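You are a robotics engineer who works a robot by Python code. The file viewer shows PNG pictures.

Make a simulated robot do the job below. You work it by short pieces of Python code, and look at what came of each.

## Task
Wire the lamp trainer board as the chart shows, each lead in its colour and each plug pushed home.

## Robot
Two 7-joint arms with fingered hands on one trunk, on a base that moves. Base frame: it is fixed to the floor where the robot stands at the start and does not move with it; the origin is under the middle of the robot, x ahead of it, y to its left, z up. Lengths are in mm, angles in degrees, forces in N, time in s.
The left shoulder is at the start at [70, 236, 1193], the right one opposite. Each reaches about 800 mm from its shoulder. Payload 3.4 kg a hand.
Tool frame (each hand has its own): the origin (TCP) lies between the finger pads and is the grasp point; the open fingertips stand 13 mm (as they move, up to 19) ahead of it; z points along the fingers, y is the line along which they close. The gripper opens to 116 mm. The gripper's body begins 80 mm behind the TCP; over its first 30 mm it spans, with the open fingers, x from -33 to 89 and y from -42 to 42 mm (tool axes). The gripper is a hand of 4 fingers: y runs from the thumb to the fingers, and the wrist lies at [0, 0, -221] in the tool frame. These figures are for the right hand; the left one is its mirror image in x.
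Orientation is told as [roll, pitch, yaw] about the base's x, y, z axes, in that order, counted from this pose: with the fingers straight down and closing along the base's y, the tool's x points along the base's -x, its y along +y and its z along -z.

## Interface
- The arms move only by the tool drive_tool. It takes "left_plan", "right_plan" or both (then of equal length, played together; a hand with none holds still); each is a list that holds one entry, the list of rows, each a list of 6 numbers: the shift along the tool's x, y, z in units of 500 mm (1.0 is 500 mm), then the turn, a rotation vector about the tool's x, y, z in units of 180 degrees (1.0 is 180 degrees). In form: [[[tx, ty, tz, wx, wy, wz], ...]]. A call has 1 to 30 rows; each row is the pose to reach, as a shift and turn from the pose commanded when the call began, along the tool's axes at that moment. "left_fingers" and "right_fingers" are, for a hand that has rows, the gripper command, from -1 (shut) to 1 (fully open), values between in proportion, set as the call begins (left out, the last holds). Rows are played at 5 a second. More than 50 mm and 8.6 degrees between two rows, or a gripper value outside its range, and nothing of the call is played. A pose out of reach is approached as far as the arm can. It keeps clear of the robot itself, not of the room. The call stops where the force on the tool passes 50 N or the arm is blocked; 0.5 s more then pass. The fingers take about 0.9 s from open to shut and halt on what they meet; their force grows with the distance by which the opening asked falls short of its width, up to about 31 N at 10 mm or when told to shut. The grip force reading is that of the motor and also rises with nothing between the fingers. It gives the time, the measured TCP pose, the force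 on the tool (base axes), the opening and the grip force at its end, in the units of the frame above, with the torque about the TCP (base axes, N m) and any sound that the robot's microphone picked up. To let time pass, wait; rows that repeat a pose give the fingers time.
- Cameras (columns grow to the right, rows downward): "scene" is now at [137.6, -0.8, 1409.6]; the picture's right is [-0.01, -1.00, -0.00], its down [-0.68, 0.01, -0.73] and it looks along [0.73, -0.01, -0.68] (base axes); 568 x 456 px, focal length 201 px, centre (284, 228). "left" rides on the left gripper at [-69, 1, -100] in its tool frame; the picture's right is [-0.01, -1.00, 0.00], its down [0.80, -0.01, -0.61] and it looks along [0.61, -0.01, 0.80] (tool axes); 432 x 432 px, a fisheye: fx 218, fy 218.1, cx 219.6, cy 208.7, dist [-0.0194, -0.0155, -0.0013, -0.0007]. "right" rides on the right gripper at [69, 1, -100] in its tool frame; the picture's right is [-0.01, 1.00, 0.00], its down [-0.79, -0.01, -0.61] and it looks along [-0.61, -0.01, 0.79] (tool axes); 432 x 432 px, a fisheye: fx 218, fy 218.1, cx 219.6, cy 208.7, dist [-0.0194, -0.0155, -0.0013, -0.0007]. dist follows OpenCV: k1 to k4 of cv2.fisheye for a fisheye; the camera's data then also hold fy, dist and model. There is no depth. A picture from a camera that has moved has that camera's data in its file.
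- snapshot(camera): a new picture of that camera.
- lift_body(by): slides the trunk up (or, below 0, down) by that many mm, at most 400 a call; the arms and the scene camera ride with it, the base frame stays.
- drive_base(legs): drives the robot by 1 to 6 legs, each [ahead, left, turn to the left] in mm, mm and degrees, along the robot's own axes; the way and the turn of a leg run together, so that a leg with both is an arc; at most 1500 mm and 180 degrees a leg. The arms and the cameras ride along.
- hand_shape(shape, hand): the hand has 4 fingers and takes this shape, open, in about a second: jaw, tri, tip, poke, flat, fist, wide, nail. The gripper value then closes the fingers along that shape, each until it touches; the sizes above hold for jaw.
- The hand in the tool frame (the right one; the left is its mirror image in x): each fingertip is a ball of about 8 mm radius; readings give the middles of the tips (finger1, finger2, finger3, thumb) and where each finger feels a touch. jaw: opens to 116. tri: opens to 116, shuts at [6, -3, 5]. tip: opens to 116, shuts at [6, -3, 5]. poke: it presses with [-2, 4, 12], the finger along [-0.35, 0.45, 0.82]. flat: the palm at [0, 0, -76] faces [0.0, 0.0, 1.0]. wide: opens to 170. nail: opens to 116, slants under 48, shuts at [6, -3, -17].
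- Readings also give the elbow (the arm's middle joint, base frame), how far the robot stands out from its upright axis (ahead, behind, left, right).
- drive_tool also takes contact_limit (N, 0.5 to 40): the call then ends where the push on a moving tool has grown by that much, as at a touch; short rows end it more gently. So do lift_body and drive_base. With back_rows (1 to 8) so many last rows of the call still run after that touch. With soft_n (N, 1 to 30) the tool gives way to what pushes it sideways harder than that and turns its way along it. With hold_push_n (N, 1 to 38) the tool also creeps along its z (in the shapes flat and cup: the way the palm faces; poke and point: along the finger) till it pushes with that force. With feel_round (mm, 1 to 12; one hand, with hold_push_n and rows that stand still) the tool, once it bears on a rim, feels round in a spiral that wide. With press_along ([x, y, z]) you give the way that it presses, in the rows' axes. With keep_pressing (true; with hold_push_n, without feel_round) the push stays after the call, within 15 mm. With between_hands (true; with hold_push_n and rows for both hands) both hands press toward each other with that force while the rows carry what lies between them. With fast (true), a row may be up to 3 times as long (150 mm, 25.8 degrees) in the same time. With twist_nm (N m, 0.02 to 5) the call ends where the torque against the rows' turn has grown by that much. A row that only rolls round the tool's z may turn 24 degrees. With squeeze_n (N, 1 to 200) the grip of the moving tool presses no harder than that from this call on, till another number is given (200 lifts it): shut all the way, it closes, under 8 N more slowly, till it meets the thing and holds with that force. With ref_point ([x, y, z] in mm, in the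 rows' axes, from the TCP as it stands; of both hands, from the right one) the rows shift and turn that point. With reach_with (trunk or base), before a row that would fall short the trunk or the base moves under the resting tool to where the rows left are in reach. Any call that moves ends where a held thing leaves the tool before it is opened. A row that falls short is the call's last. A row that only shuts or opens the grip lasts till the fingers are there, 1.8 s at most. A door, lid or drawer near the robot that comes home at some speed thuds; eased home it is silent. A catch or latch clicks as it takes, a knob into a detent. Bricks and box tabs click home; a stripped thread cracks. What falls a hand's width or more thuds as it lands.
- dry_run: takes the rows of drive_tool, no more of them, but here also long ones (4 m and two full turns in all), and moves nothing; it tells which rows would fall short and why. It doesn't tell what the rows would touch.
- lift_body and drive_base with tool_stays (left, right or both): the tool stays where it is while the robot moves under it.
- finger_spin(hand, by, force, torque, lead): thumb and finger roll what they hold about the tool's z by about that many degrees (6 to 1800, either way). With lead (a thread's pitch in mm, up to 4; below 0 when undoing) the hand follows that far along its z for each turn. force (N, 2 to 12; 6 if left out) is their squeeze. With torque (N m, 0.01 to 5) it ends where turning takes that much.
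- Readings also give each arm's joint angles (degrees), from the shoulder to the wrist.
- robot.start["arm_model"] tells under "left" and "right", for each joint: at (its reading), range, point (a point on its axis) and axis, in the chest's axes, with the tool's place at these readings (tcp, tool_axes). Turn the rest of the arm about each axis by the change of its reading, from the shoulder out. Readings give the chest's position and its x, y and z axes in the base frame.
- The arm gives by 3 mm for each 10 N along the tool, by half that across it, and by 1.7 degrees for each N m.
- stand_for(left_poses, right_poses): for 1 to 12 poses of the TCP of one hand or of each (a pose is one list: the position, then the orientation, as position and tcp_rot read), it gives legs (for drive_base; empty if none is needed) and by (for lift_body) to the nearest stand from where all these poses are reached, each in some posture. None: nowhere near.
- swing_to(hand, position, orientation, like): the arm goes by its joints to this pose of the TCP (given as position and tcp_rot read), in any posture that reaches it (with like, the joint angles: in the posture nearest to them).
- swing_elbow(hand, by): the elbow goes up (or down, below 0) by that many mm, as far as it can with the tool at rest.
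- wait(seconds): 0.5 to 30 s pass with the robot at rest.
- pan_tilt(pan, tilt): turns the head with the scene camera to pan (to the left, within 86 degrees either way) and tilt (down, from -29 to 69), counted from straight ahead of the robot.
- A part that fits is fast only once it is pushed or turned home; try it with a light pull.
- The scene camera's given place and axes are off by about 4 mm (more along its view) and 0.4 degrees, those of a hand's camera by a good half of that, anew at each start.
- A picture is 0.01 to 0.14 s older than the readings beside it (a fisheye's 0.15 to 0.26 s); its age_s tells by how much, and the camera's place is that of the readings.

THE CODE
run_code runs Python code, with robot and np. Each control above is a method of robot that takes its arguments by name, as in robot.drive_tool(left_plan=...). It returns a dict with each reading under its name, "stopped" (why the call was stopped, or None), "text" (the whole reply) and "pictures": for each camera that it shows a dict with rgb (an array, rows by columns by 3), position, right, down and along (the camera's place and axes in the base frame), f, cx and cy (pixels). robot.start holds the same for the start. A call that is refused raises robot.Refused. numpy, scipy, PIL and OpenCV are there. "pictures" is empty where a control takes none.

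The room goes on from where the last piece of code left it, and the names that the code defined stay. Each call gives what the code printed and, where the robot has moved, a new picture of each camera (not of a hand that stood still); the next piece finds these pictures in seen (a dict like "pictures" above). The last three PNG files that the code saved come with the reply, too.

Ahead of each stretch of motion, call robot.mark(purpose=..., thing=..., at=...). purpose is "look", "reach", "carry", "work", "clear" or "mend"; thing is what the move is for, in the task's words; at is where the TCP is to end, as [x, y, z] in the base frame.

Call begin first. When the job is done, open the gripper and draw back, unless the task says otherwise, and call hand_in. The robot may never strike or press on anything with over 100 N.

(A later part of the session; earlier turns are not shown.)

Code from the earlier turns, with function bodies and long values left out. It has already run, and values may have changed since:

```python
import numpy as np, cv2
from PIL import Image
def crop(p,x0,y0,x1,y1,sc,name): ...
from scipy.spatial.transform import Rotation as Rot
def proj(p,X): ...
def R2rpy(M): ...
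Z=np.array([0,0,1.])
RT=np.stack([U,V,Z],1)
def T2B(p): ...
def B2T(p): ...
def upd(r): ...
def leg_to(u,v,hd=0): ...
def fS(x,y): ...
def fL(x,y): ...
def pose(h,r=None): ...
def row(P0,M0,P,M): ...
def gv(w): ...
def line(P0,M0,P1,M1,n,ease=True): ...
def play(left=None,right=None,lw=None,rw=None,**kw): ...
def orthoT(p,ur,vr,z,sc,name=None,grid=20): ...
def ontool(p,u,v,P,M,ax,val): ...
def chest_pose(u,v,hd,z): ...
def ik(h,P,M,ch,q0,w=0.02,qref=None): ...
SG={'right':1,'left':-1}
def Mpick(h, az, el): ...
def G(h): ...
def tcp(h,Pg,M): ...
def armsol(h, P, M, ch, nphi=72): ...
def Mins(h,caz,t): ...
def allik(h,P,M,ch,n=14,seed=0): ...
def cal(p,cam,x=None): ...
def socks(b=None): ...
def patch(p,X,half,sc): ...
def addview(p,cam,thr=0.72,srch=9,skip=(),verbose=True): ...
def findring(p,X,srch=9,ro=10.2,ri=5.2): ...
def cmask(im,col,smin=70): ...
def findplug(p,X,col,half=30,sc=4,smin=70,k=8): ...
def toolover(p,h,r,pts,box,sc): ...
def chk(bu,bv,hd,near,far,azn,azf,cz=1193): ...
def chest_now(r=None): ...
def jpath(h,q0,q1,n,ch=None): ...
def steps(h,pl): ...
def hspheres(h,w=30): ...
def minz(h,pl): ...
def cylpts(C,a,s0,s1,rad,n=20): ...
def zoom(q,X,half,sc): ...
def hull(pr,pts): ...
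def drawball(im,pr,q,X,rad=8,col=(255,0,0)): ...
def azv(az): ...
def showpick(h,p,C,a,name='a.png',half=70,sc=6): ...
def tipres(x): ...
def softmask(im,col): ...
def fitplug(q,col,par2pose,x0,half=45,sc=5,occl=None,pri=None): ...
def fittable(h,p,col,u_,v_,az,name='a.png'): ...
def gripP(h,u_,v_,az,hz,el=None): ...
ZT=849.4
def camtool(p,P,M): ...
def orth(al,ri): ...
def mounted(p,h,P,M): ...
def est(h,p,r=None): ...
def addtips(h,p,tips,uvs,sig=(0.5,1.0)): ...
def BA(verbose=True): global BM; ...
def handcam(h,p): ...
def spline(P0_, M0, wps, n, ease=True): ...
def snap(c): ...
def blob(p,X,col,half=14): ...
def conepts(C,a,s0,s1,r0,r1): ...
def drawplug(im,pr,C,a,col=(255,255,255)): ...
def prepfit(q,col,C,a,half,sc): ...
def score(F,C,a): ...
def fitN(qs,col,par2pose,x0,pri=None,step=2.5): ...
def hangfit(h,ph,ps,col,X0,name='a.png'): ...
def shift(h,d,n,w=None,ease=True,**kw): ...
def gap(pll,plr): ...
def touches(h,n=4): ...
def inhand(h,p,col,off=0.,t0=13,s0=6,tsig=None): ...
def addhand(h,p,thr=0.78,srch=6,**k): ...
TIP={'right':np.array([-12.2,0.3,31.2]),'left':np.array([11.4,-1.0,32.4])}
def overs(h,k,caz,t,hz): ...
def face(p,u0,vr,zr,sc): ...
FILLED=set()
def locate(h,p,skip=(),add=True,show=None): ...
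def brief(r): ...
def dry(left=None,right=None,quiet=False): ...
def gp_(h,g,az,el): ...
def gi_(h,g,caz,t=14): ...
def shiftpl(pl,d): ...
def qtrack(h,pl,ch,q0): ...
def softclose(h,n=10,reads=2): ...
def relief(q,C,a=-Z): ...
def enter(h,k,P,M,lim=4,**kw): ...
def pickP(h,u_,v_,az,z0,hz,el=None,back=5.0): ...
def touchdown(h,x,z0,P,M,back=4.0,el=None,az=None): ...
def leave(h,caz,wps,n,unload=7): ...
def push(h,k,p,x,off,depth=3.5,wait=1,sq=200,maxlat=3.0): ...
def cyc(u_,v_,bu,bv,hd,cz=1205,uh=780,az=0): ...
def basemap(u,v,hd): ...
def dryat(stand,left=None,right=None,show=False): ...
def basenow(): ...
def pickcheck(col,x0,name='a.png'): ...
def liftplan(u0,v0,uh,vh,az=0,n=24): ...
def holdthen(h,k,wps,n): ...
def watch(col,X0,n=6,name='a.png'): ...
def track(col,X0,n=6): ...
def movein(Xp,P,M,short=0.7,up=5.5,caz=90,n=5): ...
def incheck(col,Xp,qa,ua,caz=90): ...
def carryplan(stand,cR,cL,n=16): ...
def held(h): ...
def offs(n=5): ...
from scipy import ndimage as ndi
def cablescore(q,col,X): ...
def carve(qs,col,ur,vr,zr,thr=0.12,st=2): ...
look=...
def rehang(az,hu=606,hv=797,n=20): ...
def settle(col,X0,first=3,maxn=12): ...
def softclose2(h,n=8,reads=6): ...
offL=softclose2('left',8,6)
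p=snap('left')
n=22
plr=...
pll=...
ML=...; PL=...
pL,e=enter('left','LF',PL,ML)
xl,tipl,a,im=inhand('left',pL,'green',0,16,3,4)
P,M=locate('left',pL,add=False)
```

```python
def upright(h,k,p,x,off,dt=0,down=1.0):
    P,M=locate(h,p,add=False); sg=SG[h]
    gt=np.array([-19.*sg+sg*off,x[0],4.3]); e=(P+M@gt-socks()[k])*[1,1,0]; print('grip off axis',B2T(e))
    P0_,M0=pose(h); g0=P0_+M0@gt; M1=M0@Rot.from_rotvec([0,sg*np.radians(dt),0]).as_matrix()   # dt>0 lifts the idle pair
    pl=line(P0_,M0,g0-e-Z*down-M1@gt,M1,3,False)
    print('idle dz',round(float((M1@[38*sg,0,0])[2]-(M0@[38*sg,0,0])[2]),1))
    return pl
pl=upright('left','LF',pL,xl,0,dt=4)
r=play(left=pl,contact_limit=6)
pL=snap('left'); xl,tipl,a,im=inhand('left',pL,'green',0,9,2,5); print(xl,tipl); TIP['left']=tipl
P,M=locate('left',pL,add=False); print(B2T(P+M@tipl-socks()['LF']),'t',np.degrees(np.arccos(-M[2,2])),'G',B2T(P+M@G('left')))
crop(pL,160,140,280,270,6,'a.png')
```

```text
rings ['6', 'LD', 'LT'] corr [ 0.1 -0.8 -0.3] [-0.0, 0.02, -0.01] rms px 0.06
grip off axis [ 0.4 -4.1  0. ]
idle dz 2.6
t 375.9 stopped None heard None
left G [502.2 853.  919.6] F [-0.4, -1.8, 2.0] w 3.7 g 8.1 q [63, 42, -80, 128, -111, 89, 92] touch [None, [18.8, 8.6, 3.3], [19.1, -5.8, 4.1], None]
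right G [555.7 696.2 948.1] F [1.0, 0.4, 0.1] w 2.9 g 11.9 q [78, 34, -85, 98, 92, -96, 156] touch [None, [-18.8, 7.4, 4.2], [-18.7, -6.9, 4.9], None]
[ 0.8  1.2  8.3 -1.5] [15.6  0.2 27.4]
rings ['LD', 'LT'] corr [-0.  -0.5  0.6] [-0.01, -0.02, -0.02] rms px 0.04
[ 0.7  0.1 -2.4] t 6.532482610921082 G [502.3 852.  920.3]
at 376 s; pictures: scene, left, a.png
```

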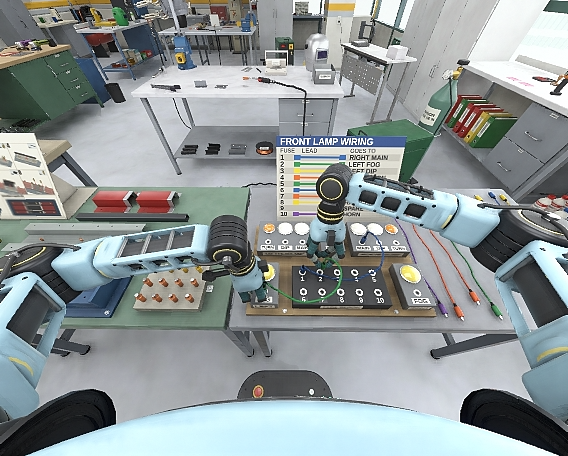

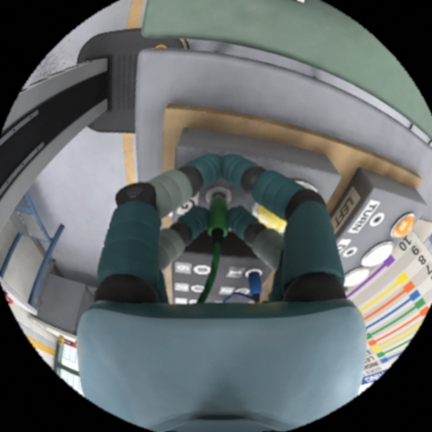

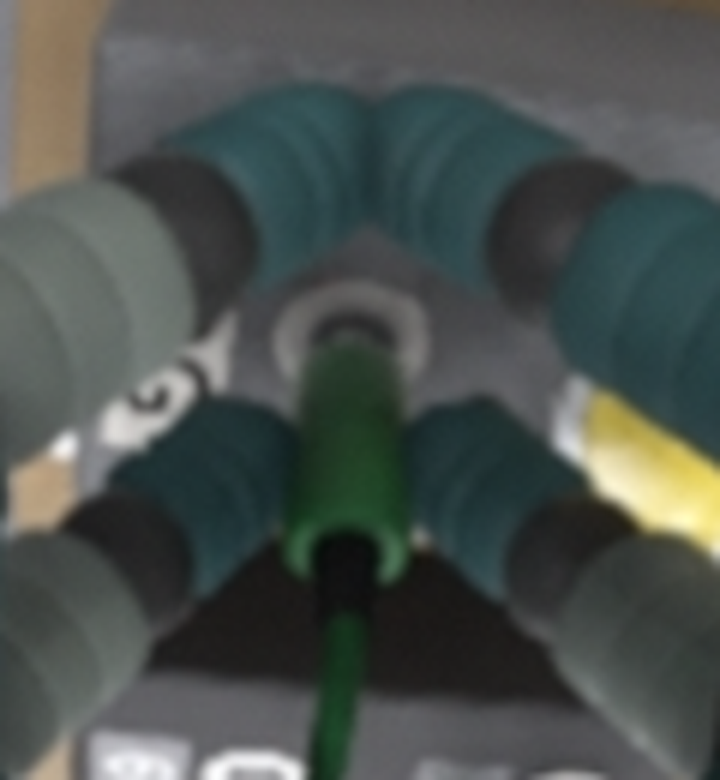

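```python
pL,e=push('left','LF',pL,xl,0,depth=2.4,wait=1)
xl,tipl,a,im=inhand('left',pL,'green',0,7,1,5); print(xl,tipl)
crop(pL,160,140,280,270,6,'a.png')
```

```text
rings ['LD', 'LT'] corr [-0.  -0.5  0.6] [-0.01, -0.02, -0.02] rms px 0.04
grip off axis [ 0.1 -0.7  0. ]
t 378.7 stopped stopped in row 8 (left hand): the force on the tool changed by as much as was asked; the commanded pose now lies on the row's line, as far along as the tool got heard snap
left G [502.4 854.7 912.8] F [1.5, -1.2, 1.4] w 5.1 g 30.9 q [62, 42, -80, 128, -112, 88, 91] touch [None, [18.9, 7.6, 2.9], [19.3, -6.2, 3.3], None]
right G [555.8 696.2 948.1] F [-0.2, 0.4, -0.4] w 2.9 g 12.0 q [78, 34, -85, 98, 92, -96, 156] touch [None, [-19.4, 7.7, 4.8], [-19.2, -6.6, 4.8], None]
down 7.0
rings ['LD', 'LT'] corr [-0.4 -0.6  0.1] [-0.02, 0.0, -0.02] rms px 0.08
tip - socket [ 0.2  0.8 -9.1]
[ 0.8  0.1  6.9 -1. ] [16.3  0.4 26.5]
at 379 s; pictures: scene, left, a.png
```

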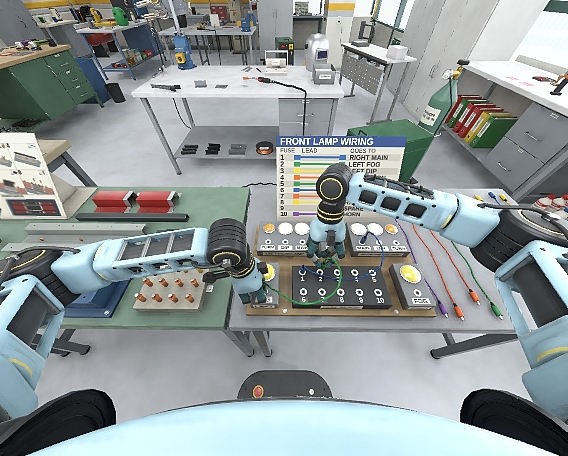

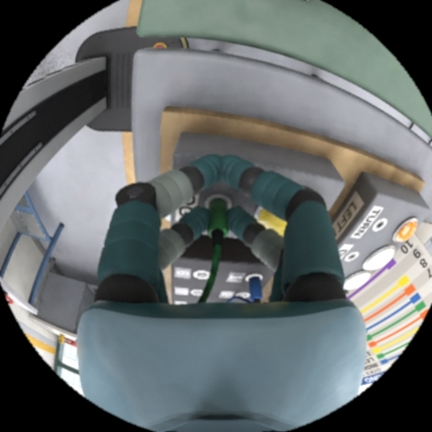

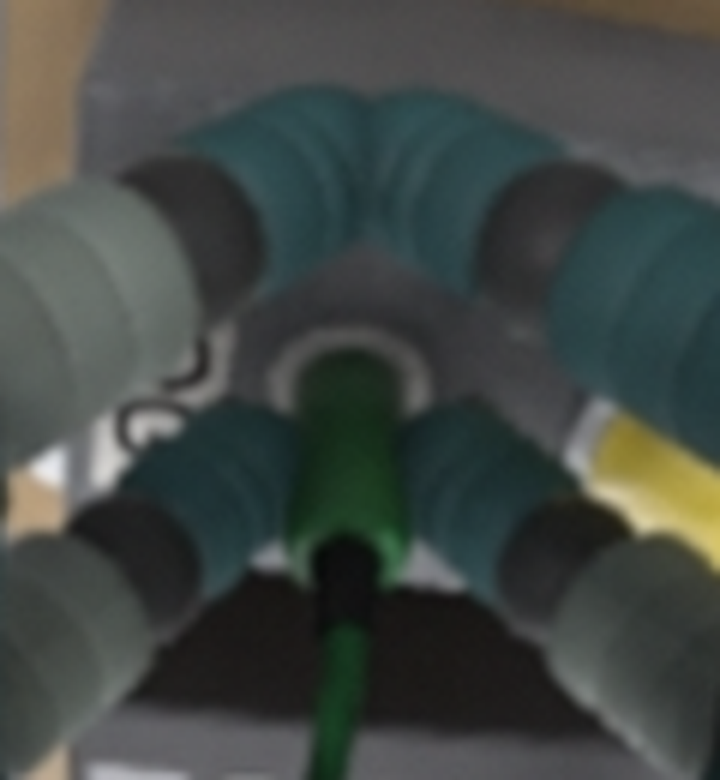

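```python
FILLED.add('LF')
pR,xr,PR,MR,im=look('right','green',0,16,4); print(B2T(PR+MR@TIP['right']-socks()['2']))
pR,e=enter('right','2',PR,MR)
xr,tipr,a,im=inhand('right',pR,'green',0,16,4,4); print(xr,tipr); TIP['right']=tipr
P,M=locate('right',pR,add=False); print(B2T(P+M@tipr-socks()['2']),'t',np.degrees(np.arccos(-M[2,2])),'G',B2T(P+M@G('right')))
crop(pR,160,140,280,270,6,'a.png')
```

```text
right x [ 0.3  4.1 17.8  0.4] tip [-10.9   0.5  29.4]
rings ['3', '4', '5', '10', 'LM', 'LD', 'H', 'RF'] corr [ 0.9 -0.4 -0.2] [-0.0, 0.03, 0.03] rms px 0.11
[-1.4 -2.3 22.4]
t 381.0 stopped stopped in row 9 (right hand): the force on the tool changed by as much as was asked; the commanded pose now lies on the row's line, as far along as the tool got heard None
left G [502.4 854.6 912.9] F [1.4, -0.1, 1.3] w 5.1 g 31.2 q [62, 42, -80, 128, -112, 88, 92] touch [None, [18.9, 8.8, 2.7], [19.6, -6.5, 3.6], None]
right G [558.6 698.3 921.2] F [-0.2, -1.1, -0.5] w 2.7 g 12.1 q [75, 32, -86, 96, 90, -93, 155] touch [None, [-19.8, 6.5, 4.9], [-18.9, -6.1, 4.1], None]
rings ['4', '5', '10', 'LM', 'H', 'RF'] corr [ 0.1 -0.1  0.8] [-0.0, 0.01, 0.02] rms px 0.08
tip - socket [ 0.1  0.5 -3.3]
[ 0.5  4.2 21.2  1.6] [-9.4  1.3 28.9]
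rings ['4', '5', '10', 'LM', 'H', 'RF'] corr [ 0.1 -0.1  0.8] [-0.0, 0.01, 0.02] rms px 0.08
[ 1.6 -0.3 -3.2] t 14.075536098810742 G [558.3 698.9 922.3]
at 381 s; pictures: scene, right, t.png, a.png
```

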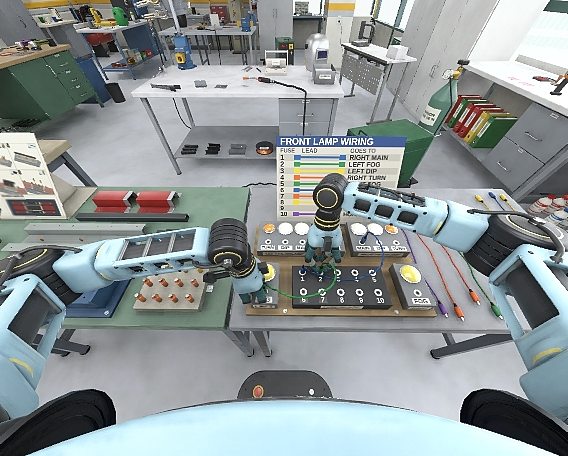

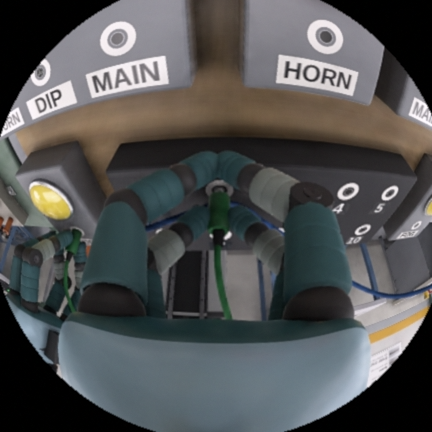

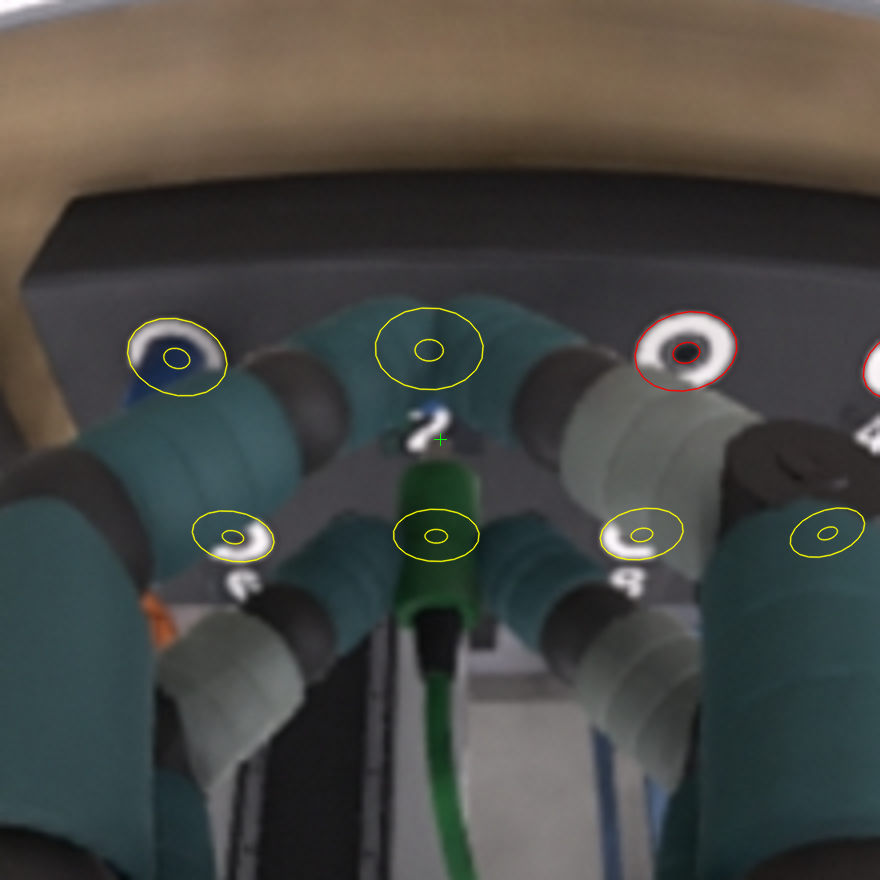

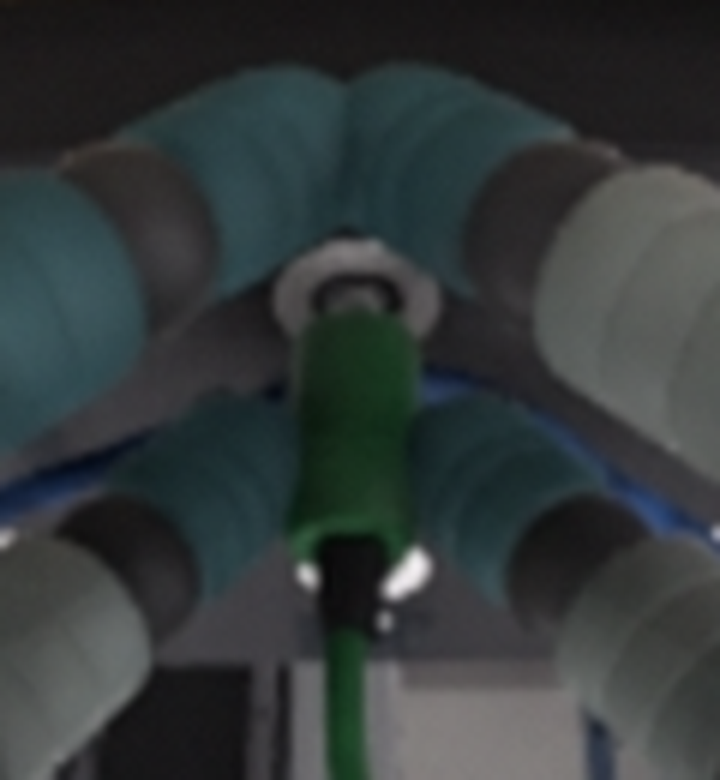

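```python
pR,e=push('right','2',pR,xr,-0.4,depth=3.2,wait=1)
xr,tipr,a,im=inhand('right',pR,'green',0,14,3,5); print(xr,tipr)
crop(pR,160,140,280,270,6,'a.png')
S=snap('scene'); crop(S,200,190,420,340,5,'t.png')
```

```text
rings ['4', '5', '10', 'LM', 'H', 'RF'] corr [ 0.1 -0.1  0.8] [-0.0, 0.01, 0.02] rms px 0.08
grip off axis [-2.1  0.5  0. ]
t 383.1 stopped None heard snap
left G [502.2 854.6 912.9] F [1.1, -2.3, 1.9] w 5.1 g 31.4 q [62, 42, -80, 127, -113, 88, 92] touch [None, [19.8, 8.5, 2.8], [18.9, -6.0, 4.0], None]
right G [560.8 698.6 915.7] F [-1.1, 0.7, 13.7] w 3.8 g 31.0 q [74, 32, -86, 95, 89, -93, 154] touch [None, [-18.8, 7.1, 4.8], [-19.2, -5.9, 4.8], None]
down 5.6
rings ['4', '5', '10', 'LM', 'H'] corr [-0.9  0.2  1.2] [0.0, -0.01, 0.02] rms px 0.05
tip - socket [ 3.  -0.6 -9.1]
[ 0.6  3.2 17.1  0.4] [-11.4   0.8  28.5]
at 383 s; pictures: scene, right, a.png, t.png
```

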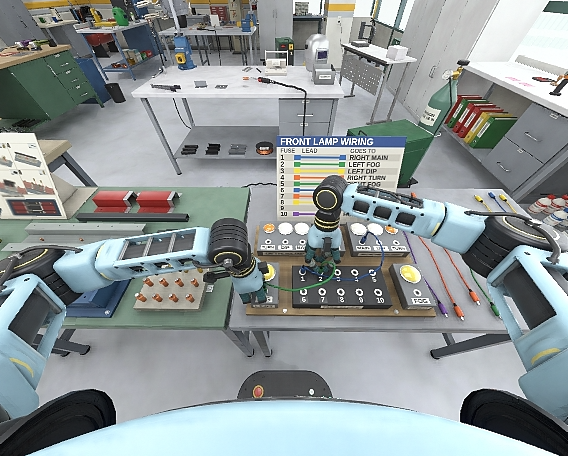

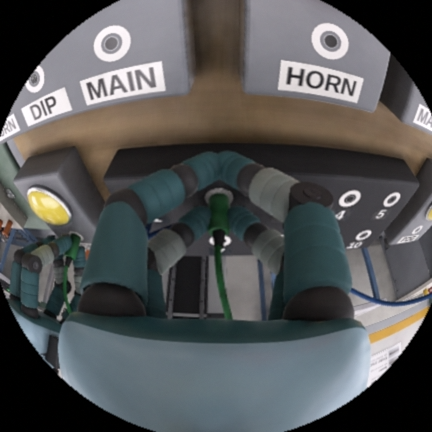

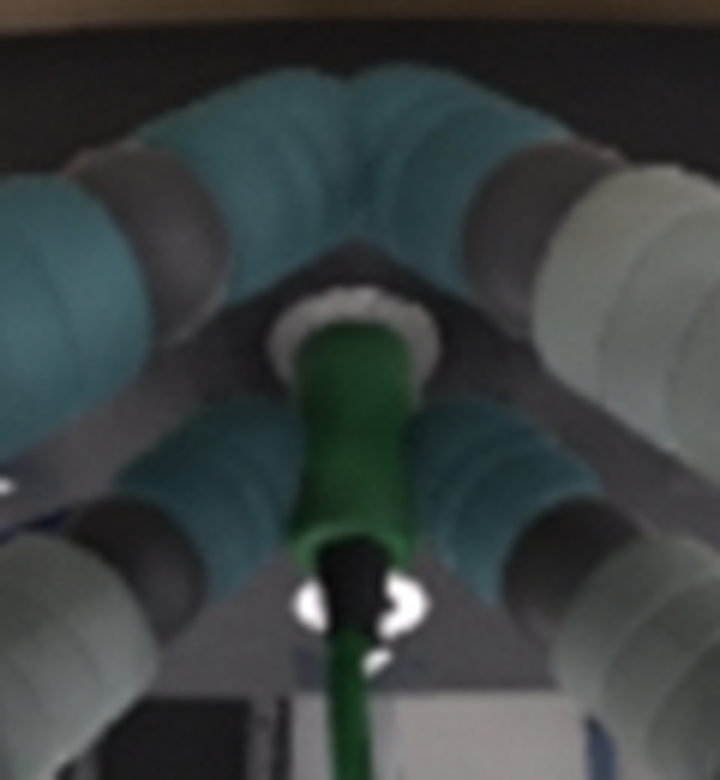

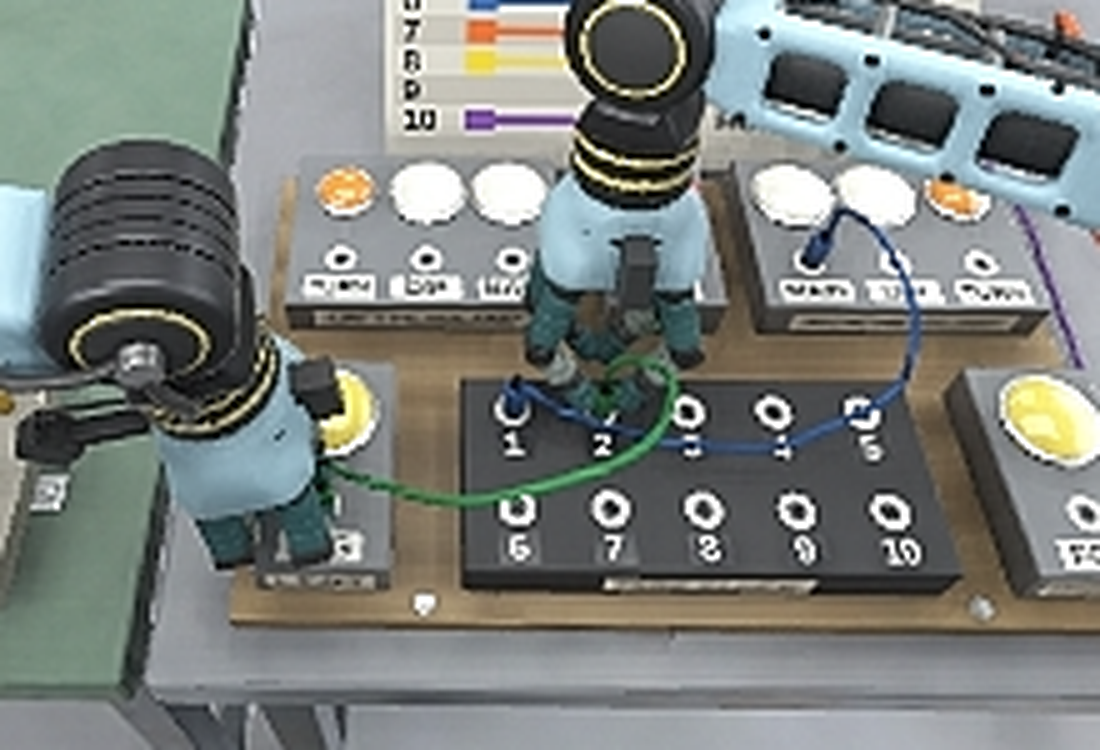

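```python
FILLED.add('2')
n=20
plr=leave('right',0,[gp_('right',[650,650,1065],3,65),gp_('right',[715,560,1085],12,25)],n)
pll=leave('left',100,[gi_('left',[560,870,1075],104),gi_('left',[600,835,1090],105)],n-6,unload=3); pll+=[pll[-1]]*6
print(steps('right',plr),steps('left',pll),gap(pll,plr))
robot.mark(purpose="clear",thing="green lead",at=list(plr[-1][0]))
if dry(pll,plr):
    r=play(left=pll,right=plr,lw=26,rw=26)
    S=snap('scene'); crop(S,200,190,420,340,6,'a.png')
```

```text
(np.float64(22.089939112576154), np.float64(5.681481205178126)) (np.float64(21.875216166089512), np.float64(1.6520201932958012)) ([116, 116, 116, 116, 126, 136, 145, 156, 164, 168, 170, 171, 170, 170, 169, 167, 165, 163, 176, 189, 203, 216, 228, 240], [167, 167, 167, 167, 177, 187, 198, 208, 217, 222, 224, 224, 224, 224, 225, 223, 221, 220, 233, 246, 260, 273, 286, 298])
t 389.4 stopped None heard None
left G [ 600.8  834.5 1093.6] F [-0.8, 0.1, -0.1] w 26.6 g 0.1 q [81, 33, -64, 108, -91, 99, 87] touch None
right G [ 714.   560.2 1087.8] F [-0.3, -0.1, 0.6] w 25.8 g 0.1 q [73, 80, -76, 132, 30, -47, 155] touch None
at 389 s; pictures: scene, right, left, a.png
```

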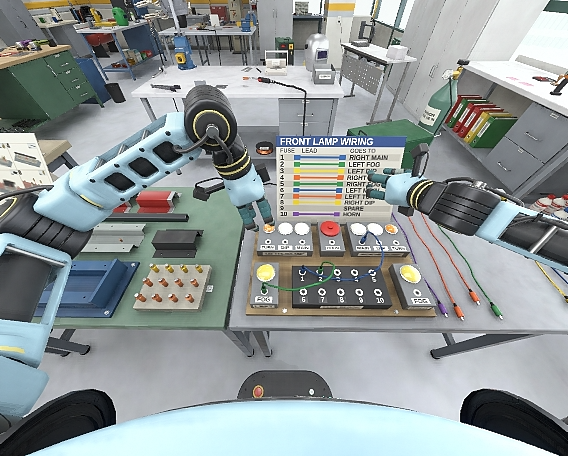

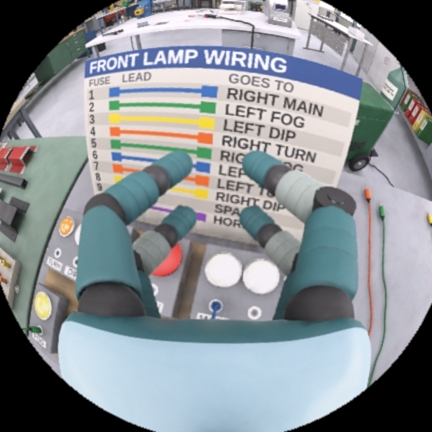

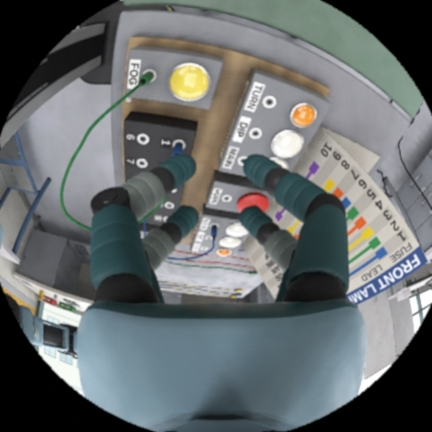

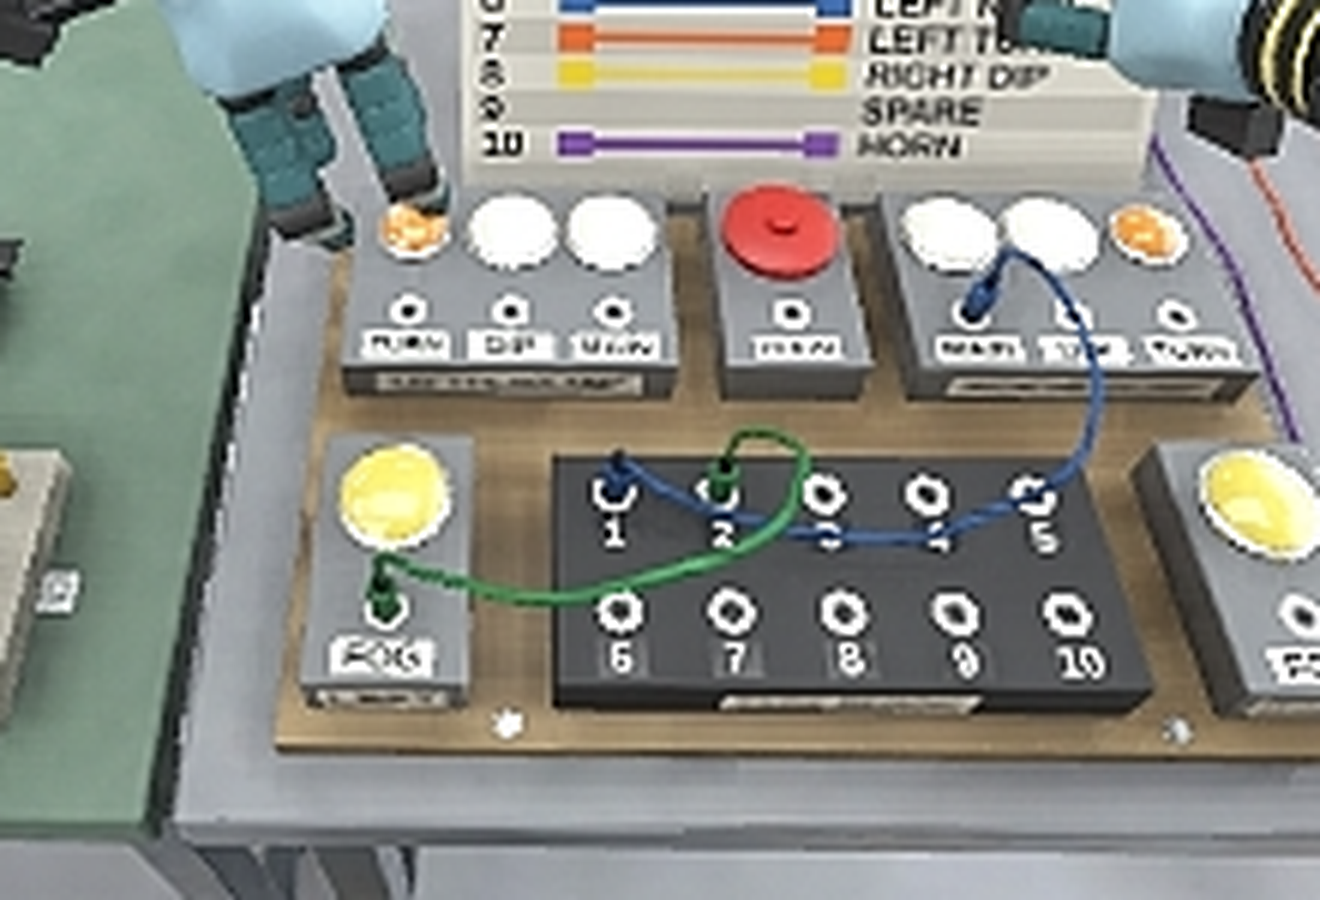

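```python
pL=snap('left'); P,M=locate('left',pL,add=False); qL=cal(mounted(pL,'left',P,M),'left'); qS=cal(S,'scene')
def trace(qs,col,start,direc,L=400,st=8,thr=0.03,end=None):
    # beam search along the lead in table coordinates
    beams=[(0.,[np.array(start,float)],np.array(direc,float))]; rng=np.random.default_rng(0)
    ims=[ndi.gaussian_filter(softmask(q['rgb'],col),0.6) for q in qs]
    def sc(g):
        X=g@RT.T; v=[]
        for q,im in zip(qs,ims):
            uv=proj(q,X)-0.5; v.append(np.clip(ndi.map_coordinates(im,[uv[:,1],uv[:,0]],order=1,cval=0),0,0.2))
        return np.sum(v,0)+1.5*np.min(v,0)
    for i in range(int(L/st)):
        new=[]
        for s_,pts,d in beams:
            D=d+rng.normal(0,0.2,(30,3)); D/=np.linalg.norm(D,axis=1)[:,None]; g=pts[-1]+D*st
            v=sc(g)-0.35*np.linalg.norm(D-d,axis=1)**2-(g[:,2]<851)*1
            for j in np.argsort(-v)[:4]: new.append((s_+v[j],pts+[g[j]],D[j]))
        new.sort(key=lambda b:-b[0]); beams=[];seen_=set()
        for b in new:
            k=tuple(np.round(b[1][-1]/2.5).astype(int))
            if k not in seen_: seen_.add(k); beams.append(b)
            if len(beams)>=120: break
    return np.array(beams[0][1])
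c=trace([qL,qS],'green',[502,853,934],[0,0,1],L=330); print(c[::3].round().astype(int).tolist())
im=qL['rgb'].copy(); im=cv2.resize(im,None,fx=2,fy=2,interpolation=cv2.INTER_CUBIC)
for uv in proj(qL,c@RT.T): cv2.circle(im,(int(uv[0]*2),int(uv[1]*2)),2,(255,0,0),-1)
Image.fromarray(im).save('a.png')
```

```text
rings ['6', '7', '4', 'LD', 'LT', 'H'] corr [-0.2 -0.3 -0.5] [-0.01, -0.01, 0.04] rms px 0.06
[[502, 853, 934], [498, 850, 957], [489, 844, 978], [478, 836, 998], [468, 823, 1016], [457, 805, 1028], [449, 788, 1041], [445, 768, 1054], [449, 745, 1059], [459, 724, 1054], [471, 706, 1045], [490, 697, 1033], [507, 688, 1019], [525, 683, 1004]]
at 389 s; pictures: a.png
```

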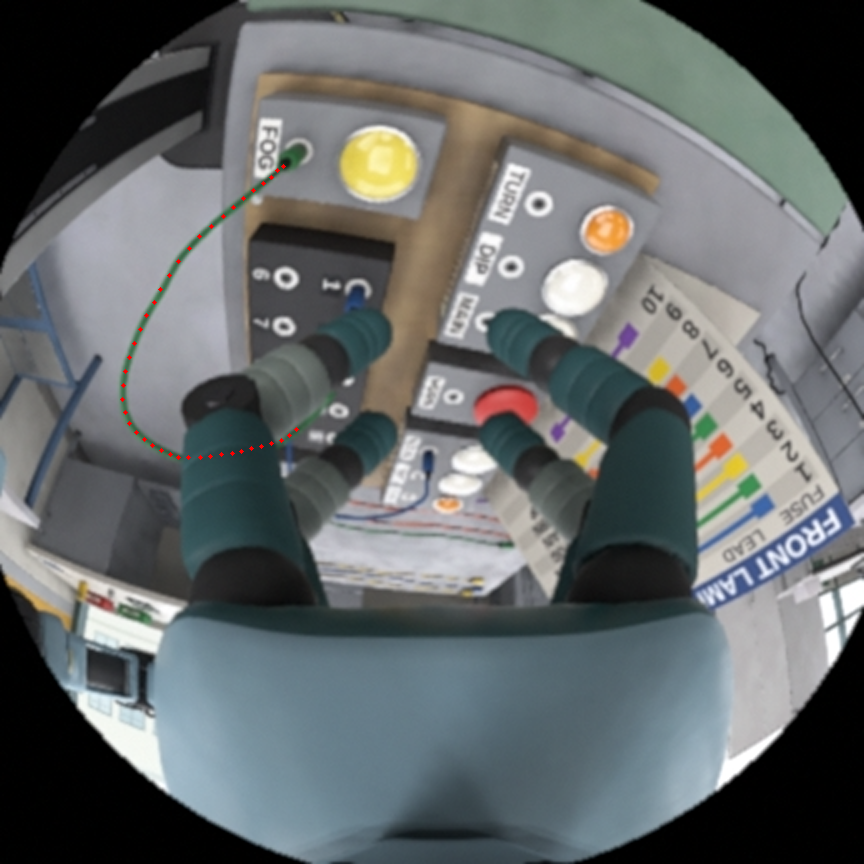

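```python
CAB={'green2':np.vstack([c,[[542,686,985],[555,693,960],[560,698,934]]]),'blue1':np.array([[666,553,934],[660,552,960],[640,548,985],[609,547,997],[573,550,993],[540,568,983],[523,590,963],[520,606,951],[523,629,931],[531,650,918],[539,669,907],[547,689,902],[551,711,909],[554,731,920],[560,748,932]],float)}
def topick(stand,u_,v_,az,col,n=10,via=None,left=None):
    Pp,Mp=pickP('right',u_,v_,az,ZT,32,13)
    robot.mark(purpose="reach",thing=col+" lead",at=list(Pp))
    r=upd(robot.drive_base(legs=[leg_to(*stand)])); brief(r); print(basenow())
    plr=spline(*pose('right'),[pickP('right',u_-12,v_-8,az,ZT,80,14) if via is None else via,(Pp,Mp)],n)
    pll=None if left is None else line(*pose('left'),*left,n)
    print(steps('right',plr),minz('right',plr),gap(pll or [pose('left')]*n,plr)[0])
    if not dry(pll,plr): return None
    r=play(left=pll,right=plr,rw=26)
    p=snap('right'); q,P,M=handcam('right',p)
    x,im=fitN([q],col,lambda x:(T2B([x[0],x[1],ZT+6.6]),azv(x[2])),[u_,v_,az]); print(x,B2T(P+M@G('right'))); Image.fromarray(im).save('a.png')
    return x,P,M
stand=(215,375,-5); u_,v_,uh=909,218,770
pr=[pickP('right',u_,v_,0,ZT,80,14),pickP('right',u_,v_,0,ZT,0,13),gp_('right',[(u_+uh)/2,v_,1080],0,6),gp_('right',[uh,v_,1295],0,0),gp_('right',[uh,v_,1295],0,0)]
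pl=[gi_('left',[uh-90,v_+160,1080],98)]*3+[gi_('left',[uh-57,v_+35,892],90),gi_('left',[uh-57,v_,892],90)]
if dryat(stand,pl,pr): x,P,M=topick(stand,u_,v_,0,'green',10)
```

```text
t 392.6 stopped None heard None
left G [ 660.6  373.8 1092.5] F [1.2, 0.3, -0.6] w 26.6 g 0.0 q [81, 33, -64, 108, -90, 99, 87] touch None
right G [ 746.1   89.3 1086.6] F [0.0, -0.3, 0.2] w 25.8 g 0.1 q [73, 80, -76, 132, 30, -47, 155] touch None
[215.4 377.5  -5.1]
(np.float64(33.08824723246876), np.float64(1.6621781102178035)) [220, 207, 191, 172, 150, 127, 103, 80, 55, 31] [223, 209, 188, 165, 144, 129, 124, 126, 136, 150]
t 395.1 stopped None heard None
left G [ 660.   374.4 1093.3] F [-0.6, 0.8, -0.8] w 26.6 g 0.0 q [81, 33, -64, 108, -90, 99, 87] touch None
right G [903.1 218.7 888.8] F [-1.0, -0.2, 0.4] w 25.8 g 0.0 q [28, 11, -40, 72, -41, -30, 160] touch None
[907.7 220.2  -0.1] [903.9 218.7 888.5]
at 395 s; pictures: scene, right, left, a.png
```

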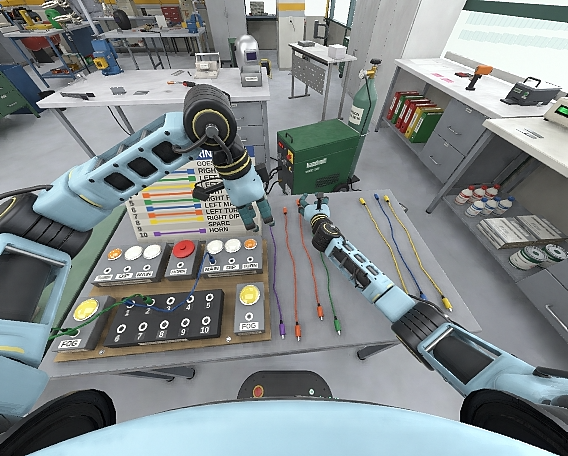

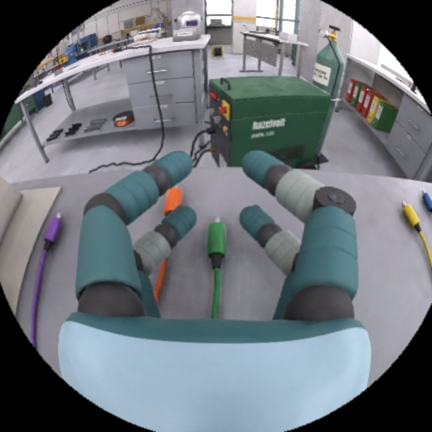

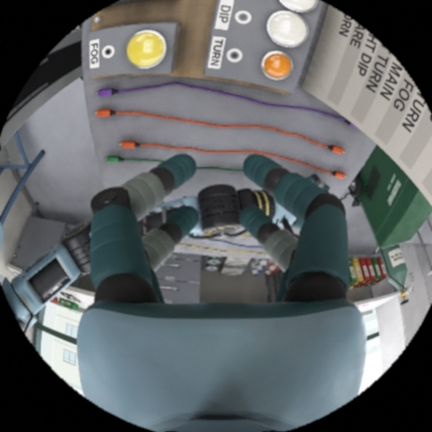

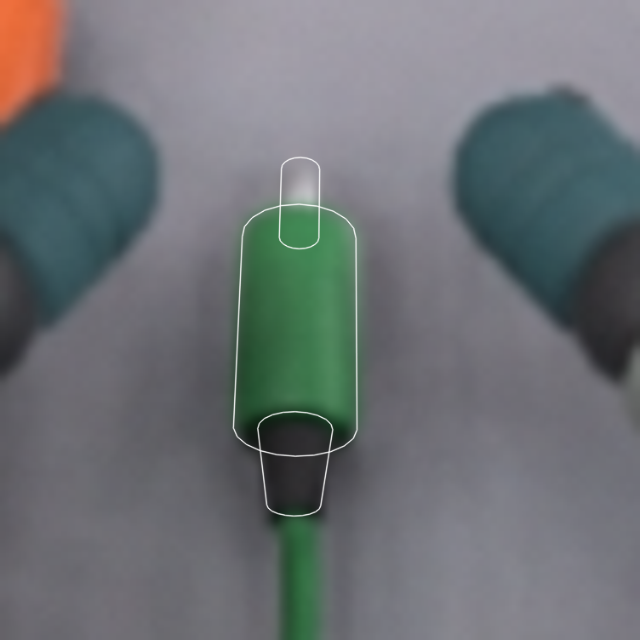

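```python
def touchdown2(col,x,P,M,back=5.6,az=None,z0=None):
    h='right'; z0=ZT if z0 is None else z0; az=x[2] if az is None else az
    Pp,Mp=pickP(h,x[0],x[1],az,z0,0,13,back); P0_,M0=pose(h)
    Pt=P0_+(Pp-P); Mt=Mp@M.T@M0; hz=P[2]-Pp[2]
    r=play(right=line(P0_,M0,Pt+Z*6,Mt,max(3,int(hz/12)+1)))
    p=snap(h); q,P,M=handcam(h,p); g=P+M@G(h)
    x,im=fitN([q],col,lambda x:(T2B([x[0],x[1],z0+6.6]),azv(x[2])),x)
    d=(T2B([x[0],x[1],0])-azv(az)*back-g)*[1,1,0]; print('at 6 mm: plug',x,'corr',B2T(d),'height',round(g[2]-z0-7.3,1))
    P1_,M1_=pose(h)
    r=play(right=[(P1_+d*min(1,(i+1)/1.5)-Z*a,M1_) for i,a in enumerate((2,4,5.5,7,8.5,10,11))],contact_limit=2.5)
    p=snap(h); xx,tip,a,im=inhand(h,p,col,-0.7,13,6,3); print('in hand',xx); Image.fromarray(im).save('a.png')
    return xx
xx=touchdown2('green',x,P,M)
if 3.5<xx[1]<7.0 and abs(xx[0])<3:
    offR=softclose2('right',10,4)
    p=snap('right'); xr,tipr,a,im=inhand('right',p,'green',offR or 0,13,5,3); print(xr,tipr); Image.fromarray(im).save('b.png')
```

```text
t 397.1 stopped None heard None
left G [ 660.3  374.4 1093.2] F [-0.2, -1.1, -1.2] w 26.6 g 0.0 q [81, 34, -64, 108, -90, 99, 87] touch None
right G [903.  218.7 864.6] F [-0.4, 0.0, -0.8] w 25.8 g 0.0 q [26, 6, -34, 67, -48, -25, 161] touch None
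at 6 mm: plug [909.3 219.7   0.2] corr [0.3 0.7 0. ] height 7.0
t 399.1 stopped stopped in row 7 (right hand): the force on the tool changed by as much as was asked; the commanded pose now lies on the row's line, as far along as the tool got heard None
left G [ 660.1  374.5 1093.2] F [0.4, 1.0, -0.5] w 26.6 g 0.0 q [81, 33, -64, 108, -90, 99, 87] touch None
right G [902.8 219.2 856.6] F [-0.4, 0.3, 1.5] w 25.8 g 0.0 q [22, -1, -23, 66, -52, -19, 152] touch [None, [-24.9, 20.3, 6.7], [-25.8, -21.4, 6.2], None]
in hand [-0.1  7.6 12.7  0.1]
at 399 s; pictures: scene, right, a.png
```

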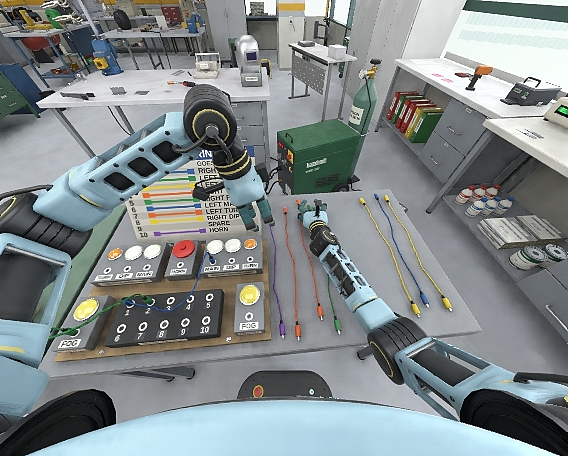

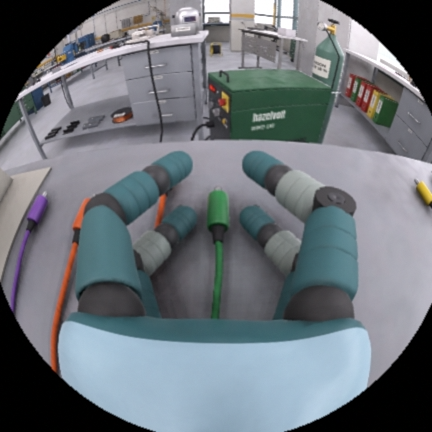

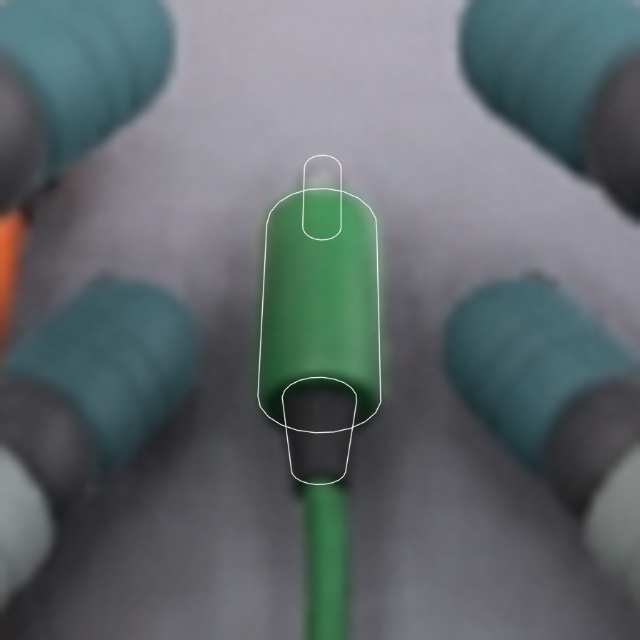

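```python
offR=softclose2('right',10,4)
p=snap('right'); xr,tipr,a,im=inhand('right',p,'green',offR or 0,13,5,3); print(xr,tipr); Image.fromarray(im).save('b.png')
```

```text
grip 10.3 per read [-0.4, -0.5, -1.2, -0.3, -0.1] off -0.5 tips x 19.5
[-0.2  6.9 13.4 -0.2] [-12.7  -0.3  32.7]
at 403 s; pictures: scene, right, b.png
```

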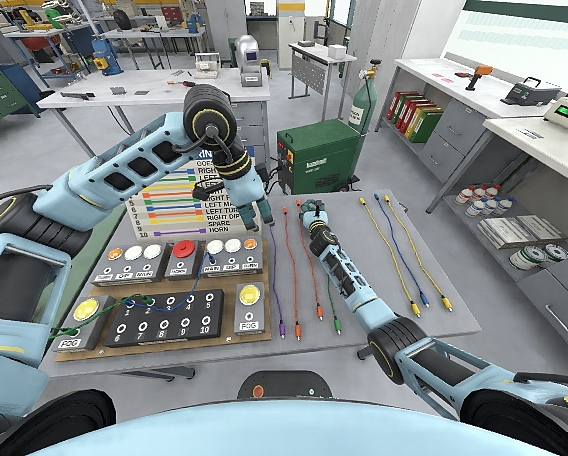

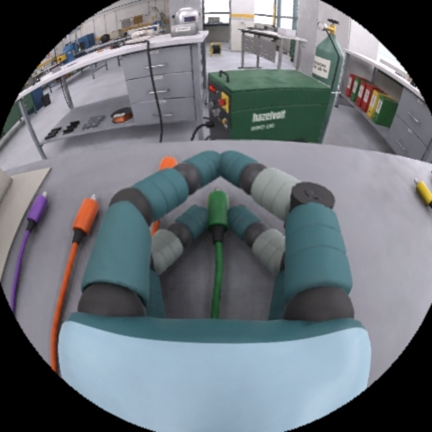

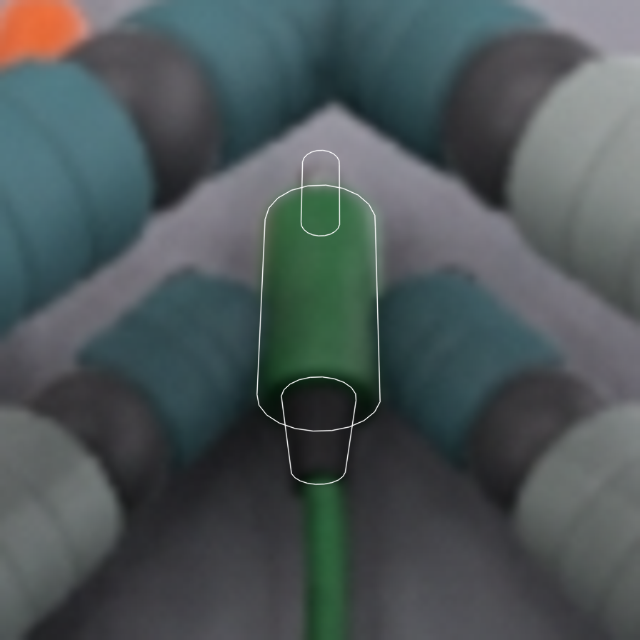

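```python
def liftplan2(uh,vh,az=0,n=30):
    from scipy.interpolate import PchipInterpolator as PI
    P,M=pose('right'); g0=B2T(P+M@G('right')); ua=min(uh+120,g0[0]+5)
    tt=np.array([0,2,7,12,16,19,22,24,28,30])/30
    zz=[g0[2],g0[2]+22,1030,1175,1232,1245,1262,1273,1287,1295]
    uu=[g0[0],g0[0],g0[0]+0.25*(ua-g0[0]),g0[0]+0.7*(ua-g0[0]),ua,uh+0.57*(ua-uh),uh+0.19*(ua-uh),uh+4,uh,uh]
    vv=[g0[1]+(vh-g0[1])*a for a in(0,0,0.35,0.8,1,1,1,1,1,1)]
    f=PI(tt,np.c_[uu,vv,zz]); M1=Mpick('right',az,0); rv=Rot.from_matrix(M.T@M1).as_rotvec(); out=[]
    for t in np.arange(1,n+1)/n:
        a=np.clip((t-0.06)/0.45,0,1); m=M@Rot.from_rotvec(rv*a).as_matrix(); out.append((tcp('right',T2B(f(t)),m),m))
    return out
uh,vh=752,218
plr=liftplan2(uh,vh)
pll=holdthen('left',11,[gi_('left',[uh-62,vh+115,980],93),gi_('left',[uh-57,vh+38,894],90)],30)
print(steps('right',plr),steps('left',pll),gap(pll,plr)[0],minz('left',pll))
robot.mark(purpose="carry",thing="green lead",at=list(plr[-1][0]))
if dry(pll,plr):
    r=play(left=pll,right=plr,lw=30)
    X0=T2B([uh-57,vh,887]); ph=watch('green',X0,6)
```

```text
(np.float64(35.16256716034481), np.float64(0.9706236807974437)) (np.float64(13.741413858750683), np.float64(0.7143566399815813)) [165, 156, 145, 130, 114, 103, 98, 98, 103, 107, 111, 114, 117, 116, 117, 115, 114, 116, 115, 112, 108, 108, 109, 111, 114, 118, 123, 128, 134, 140] [227, 227, 227, 227, 227, 227, 227, 227, 227, 227, 227, 217, 206, 195, 184, 172, 159, 147, 135, 123, 111, 100, 89, 78, 68, 59, 50, 42, 34, 27]
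t 409.8 stopped None heard None
left G [696.5 255.7 893. ] F [0.4, 0.1, 0.2] w 30.3 g 0.1 q [67, 10, -80, 77, -109, 78, 69] touch None
right G [ 750.9  217.2 1294.4] F [0.3, 0.6, -0.2] w 0.0 g 10.0 q [45, 11, -27, 133, -7, -86, 117] touch [None, [-18.4, 7.3, 4.9], [-18.9, -6.9, 4.8], None]
None None None None None None
at 413 s; pictures: scene, right, left, a.png
```

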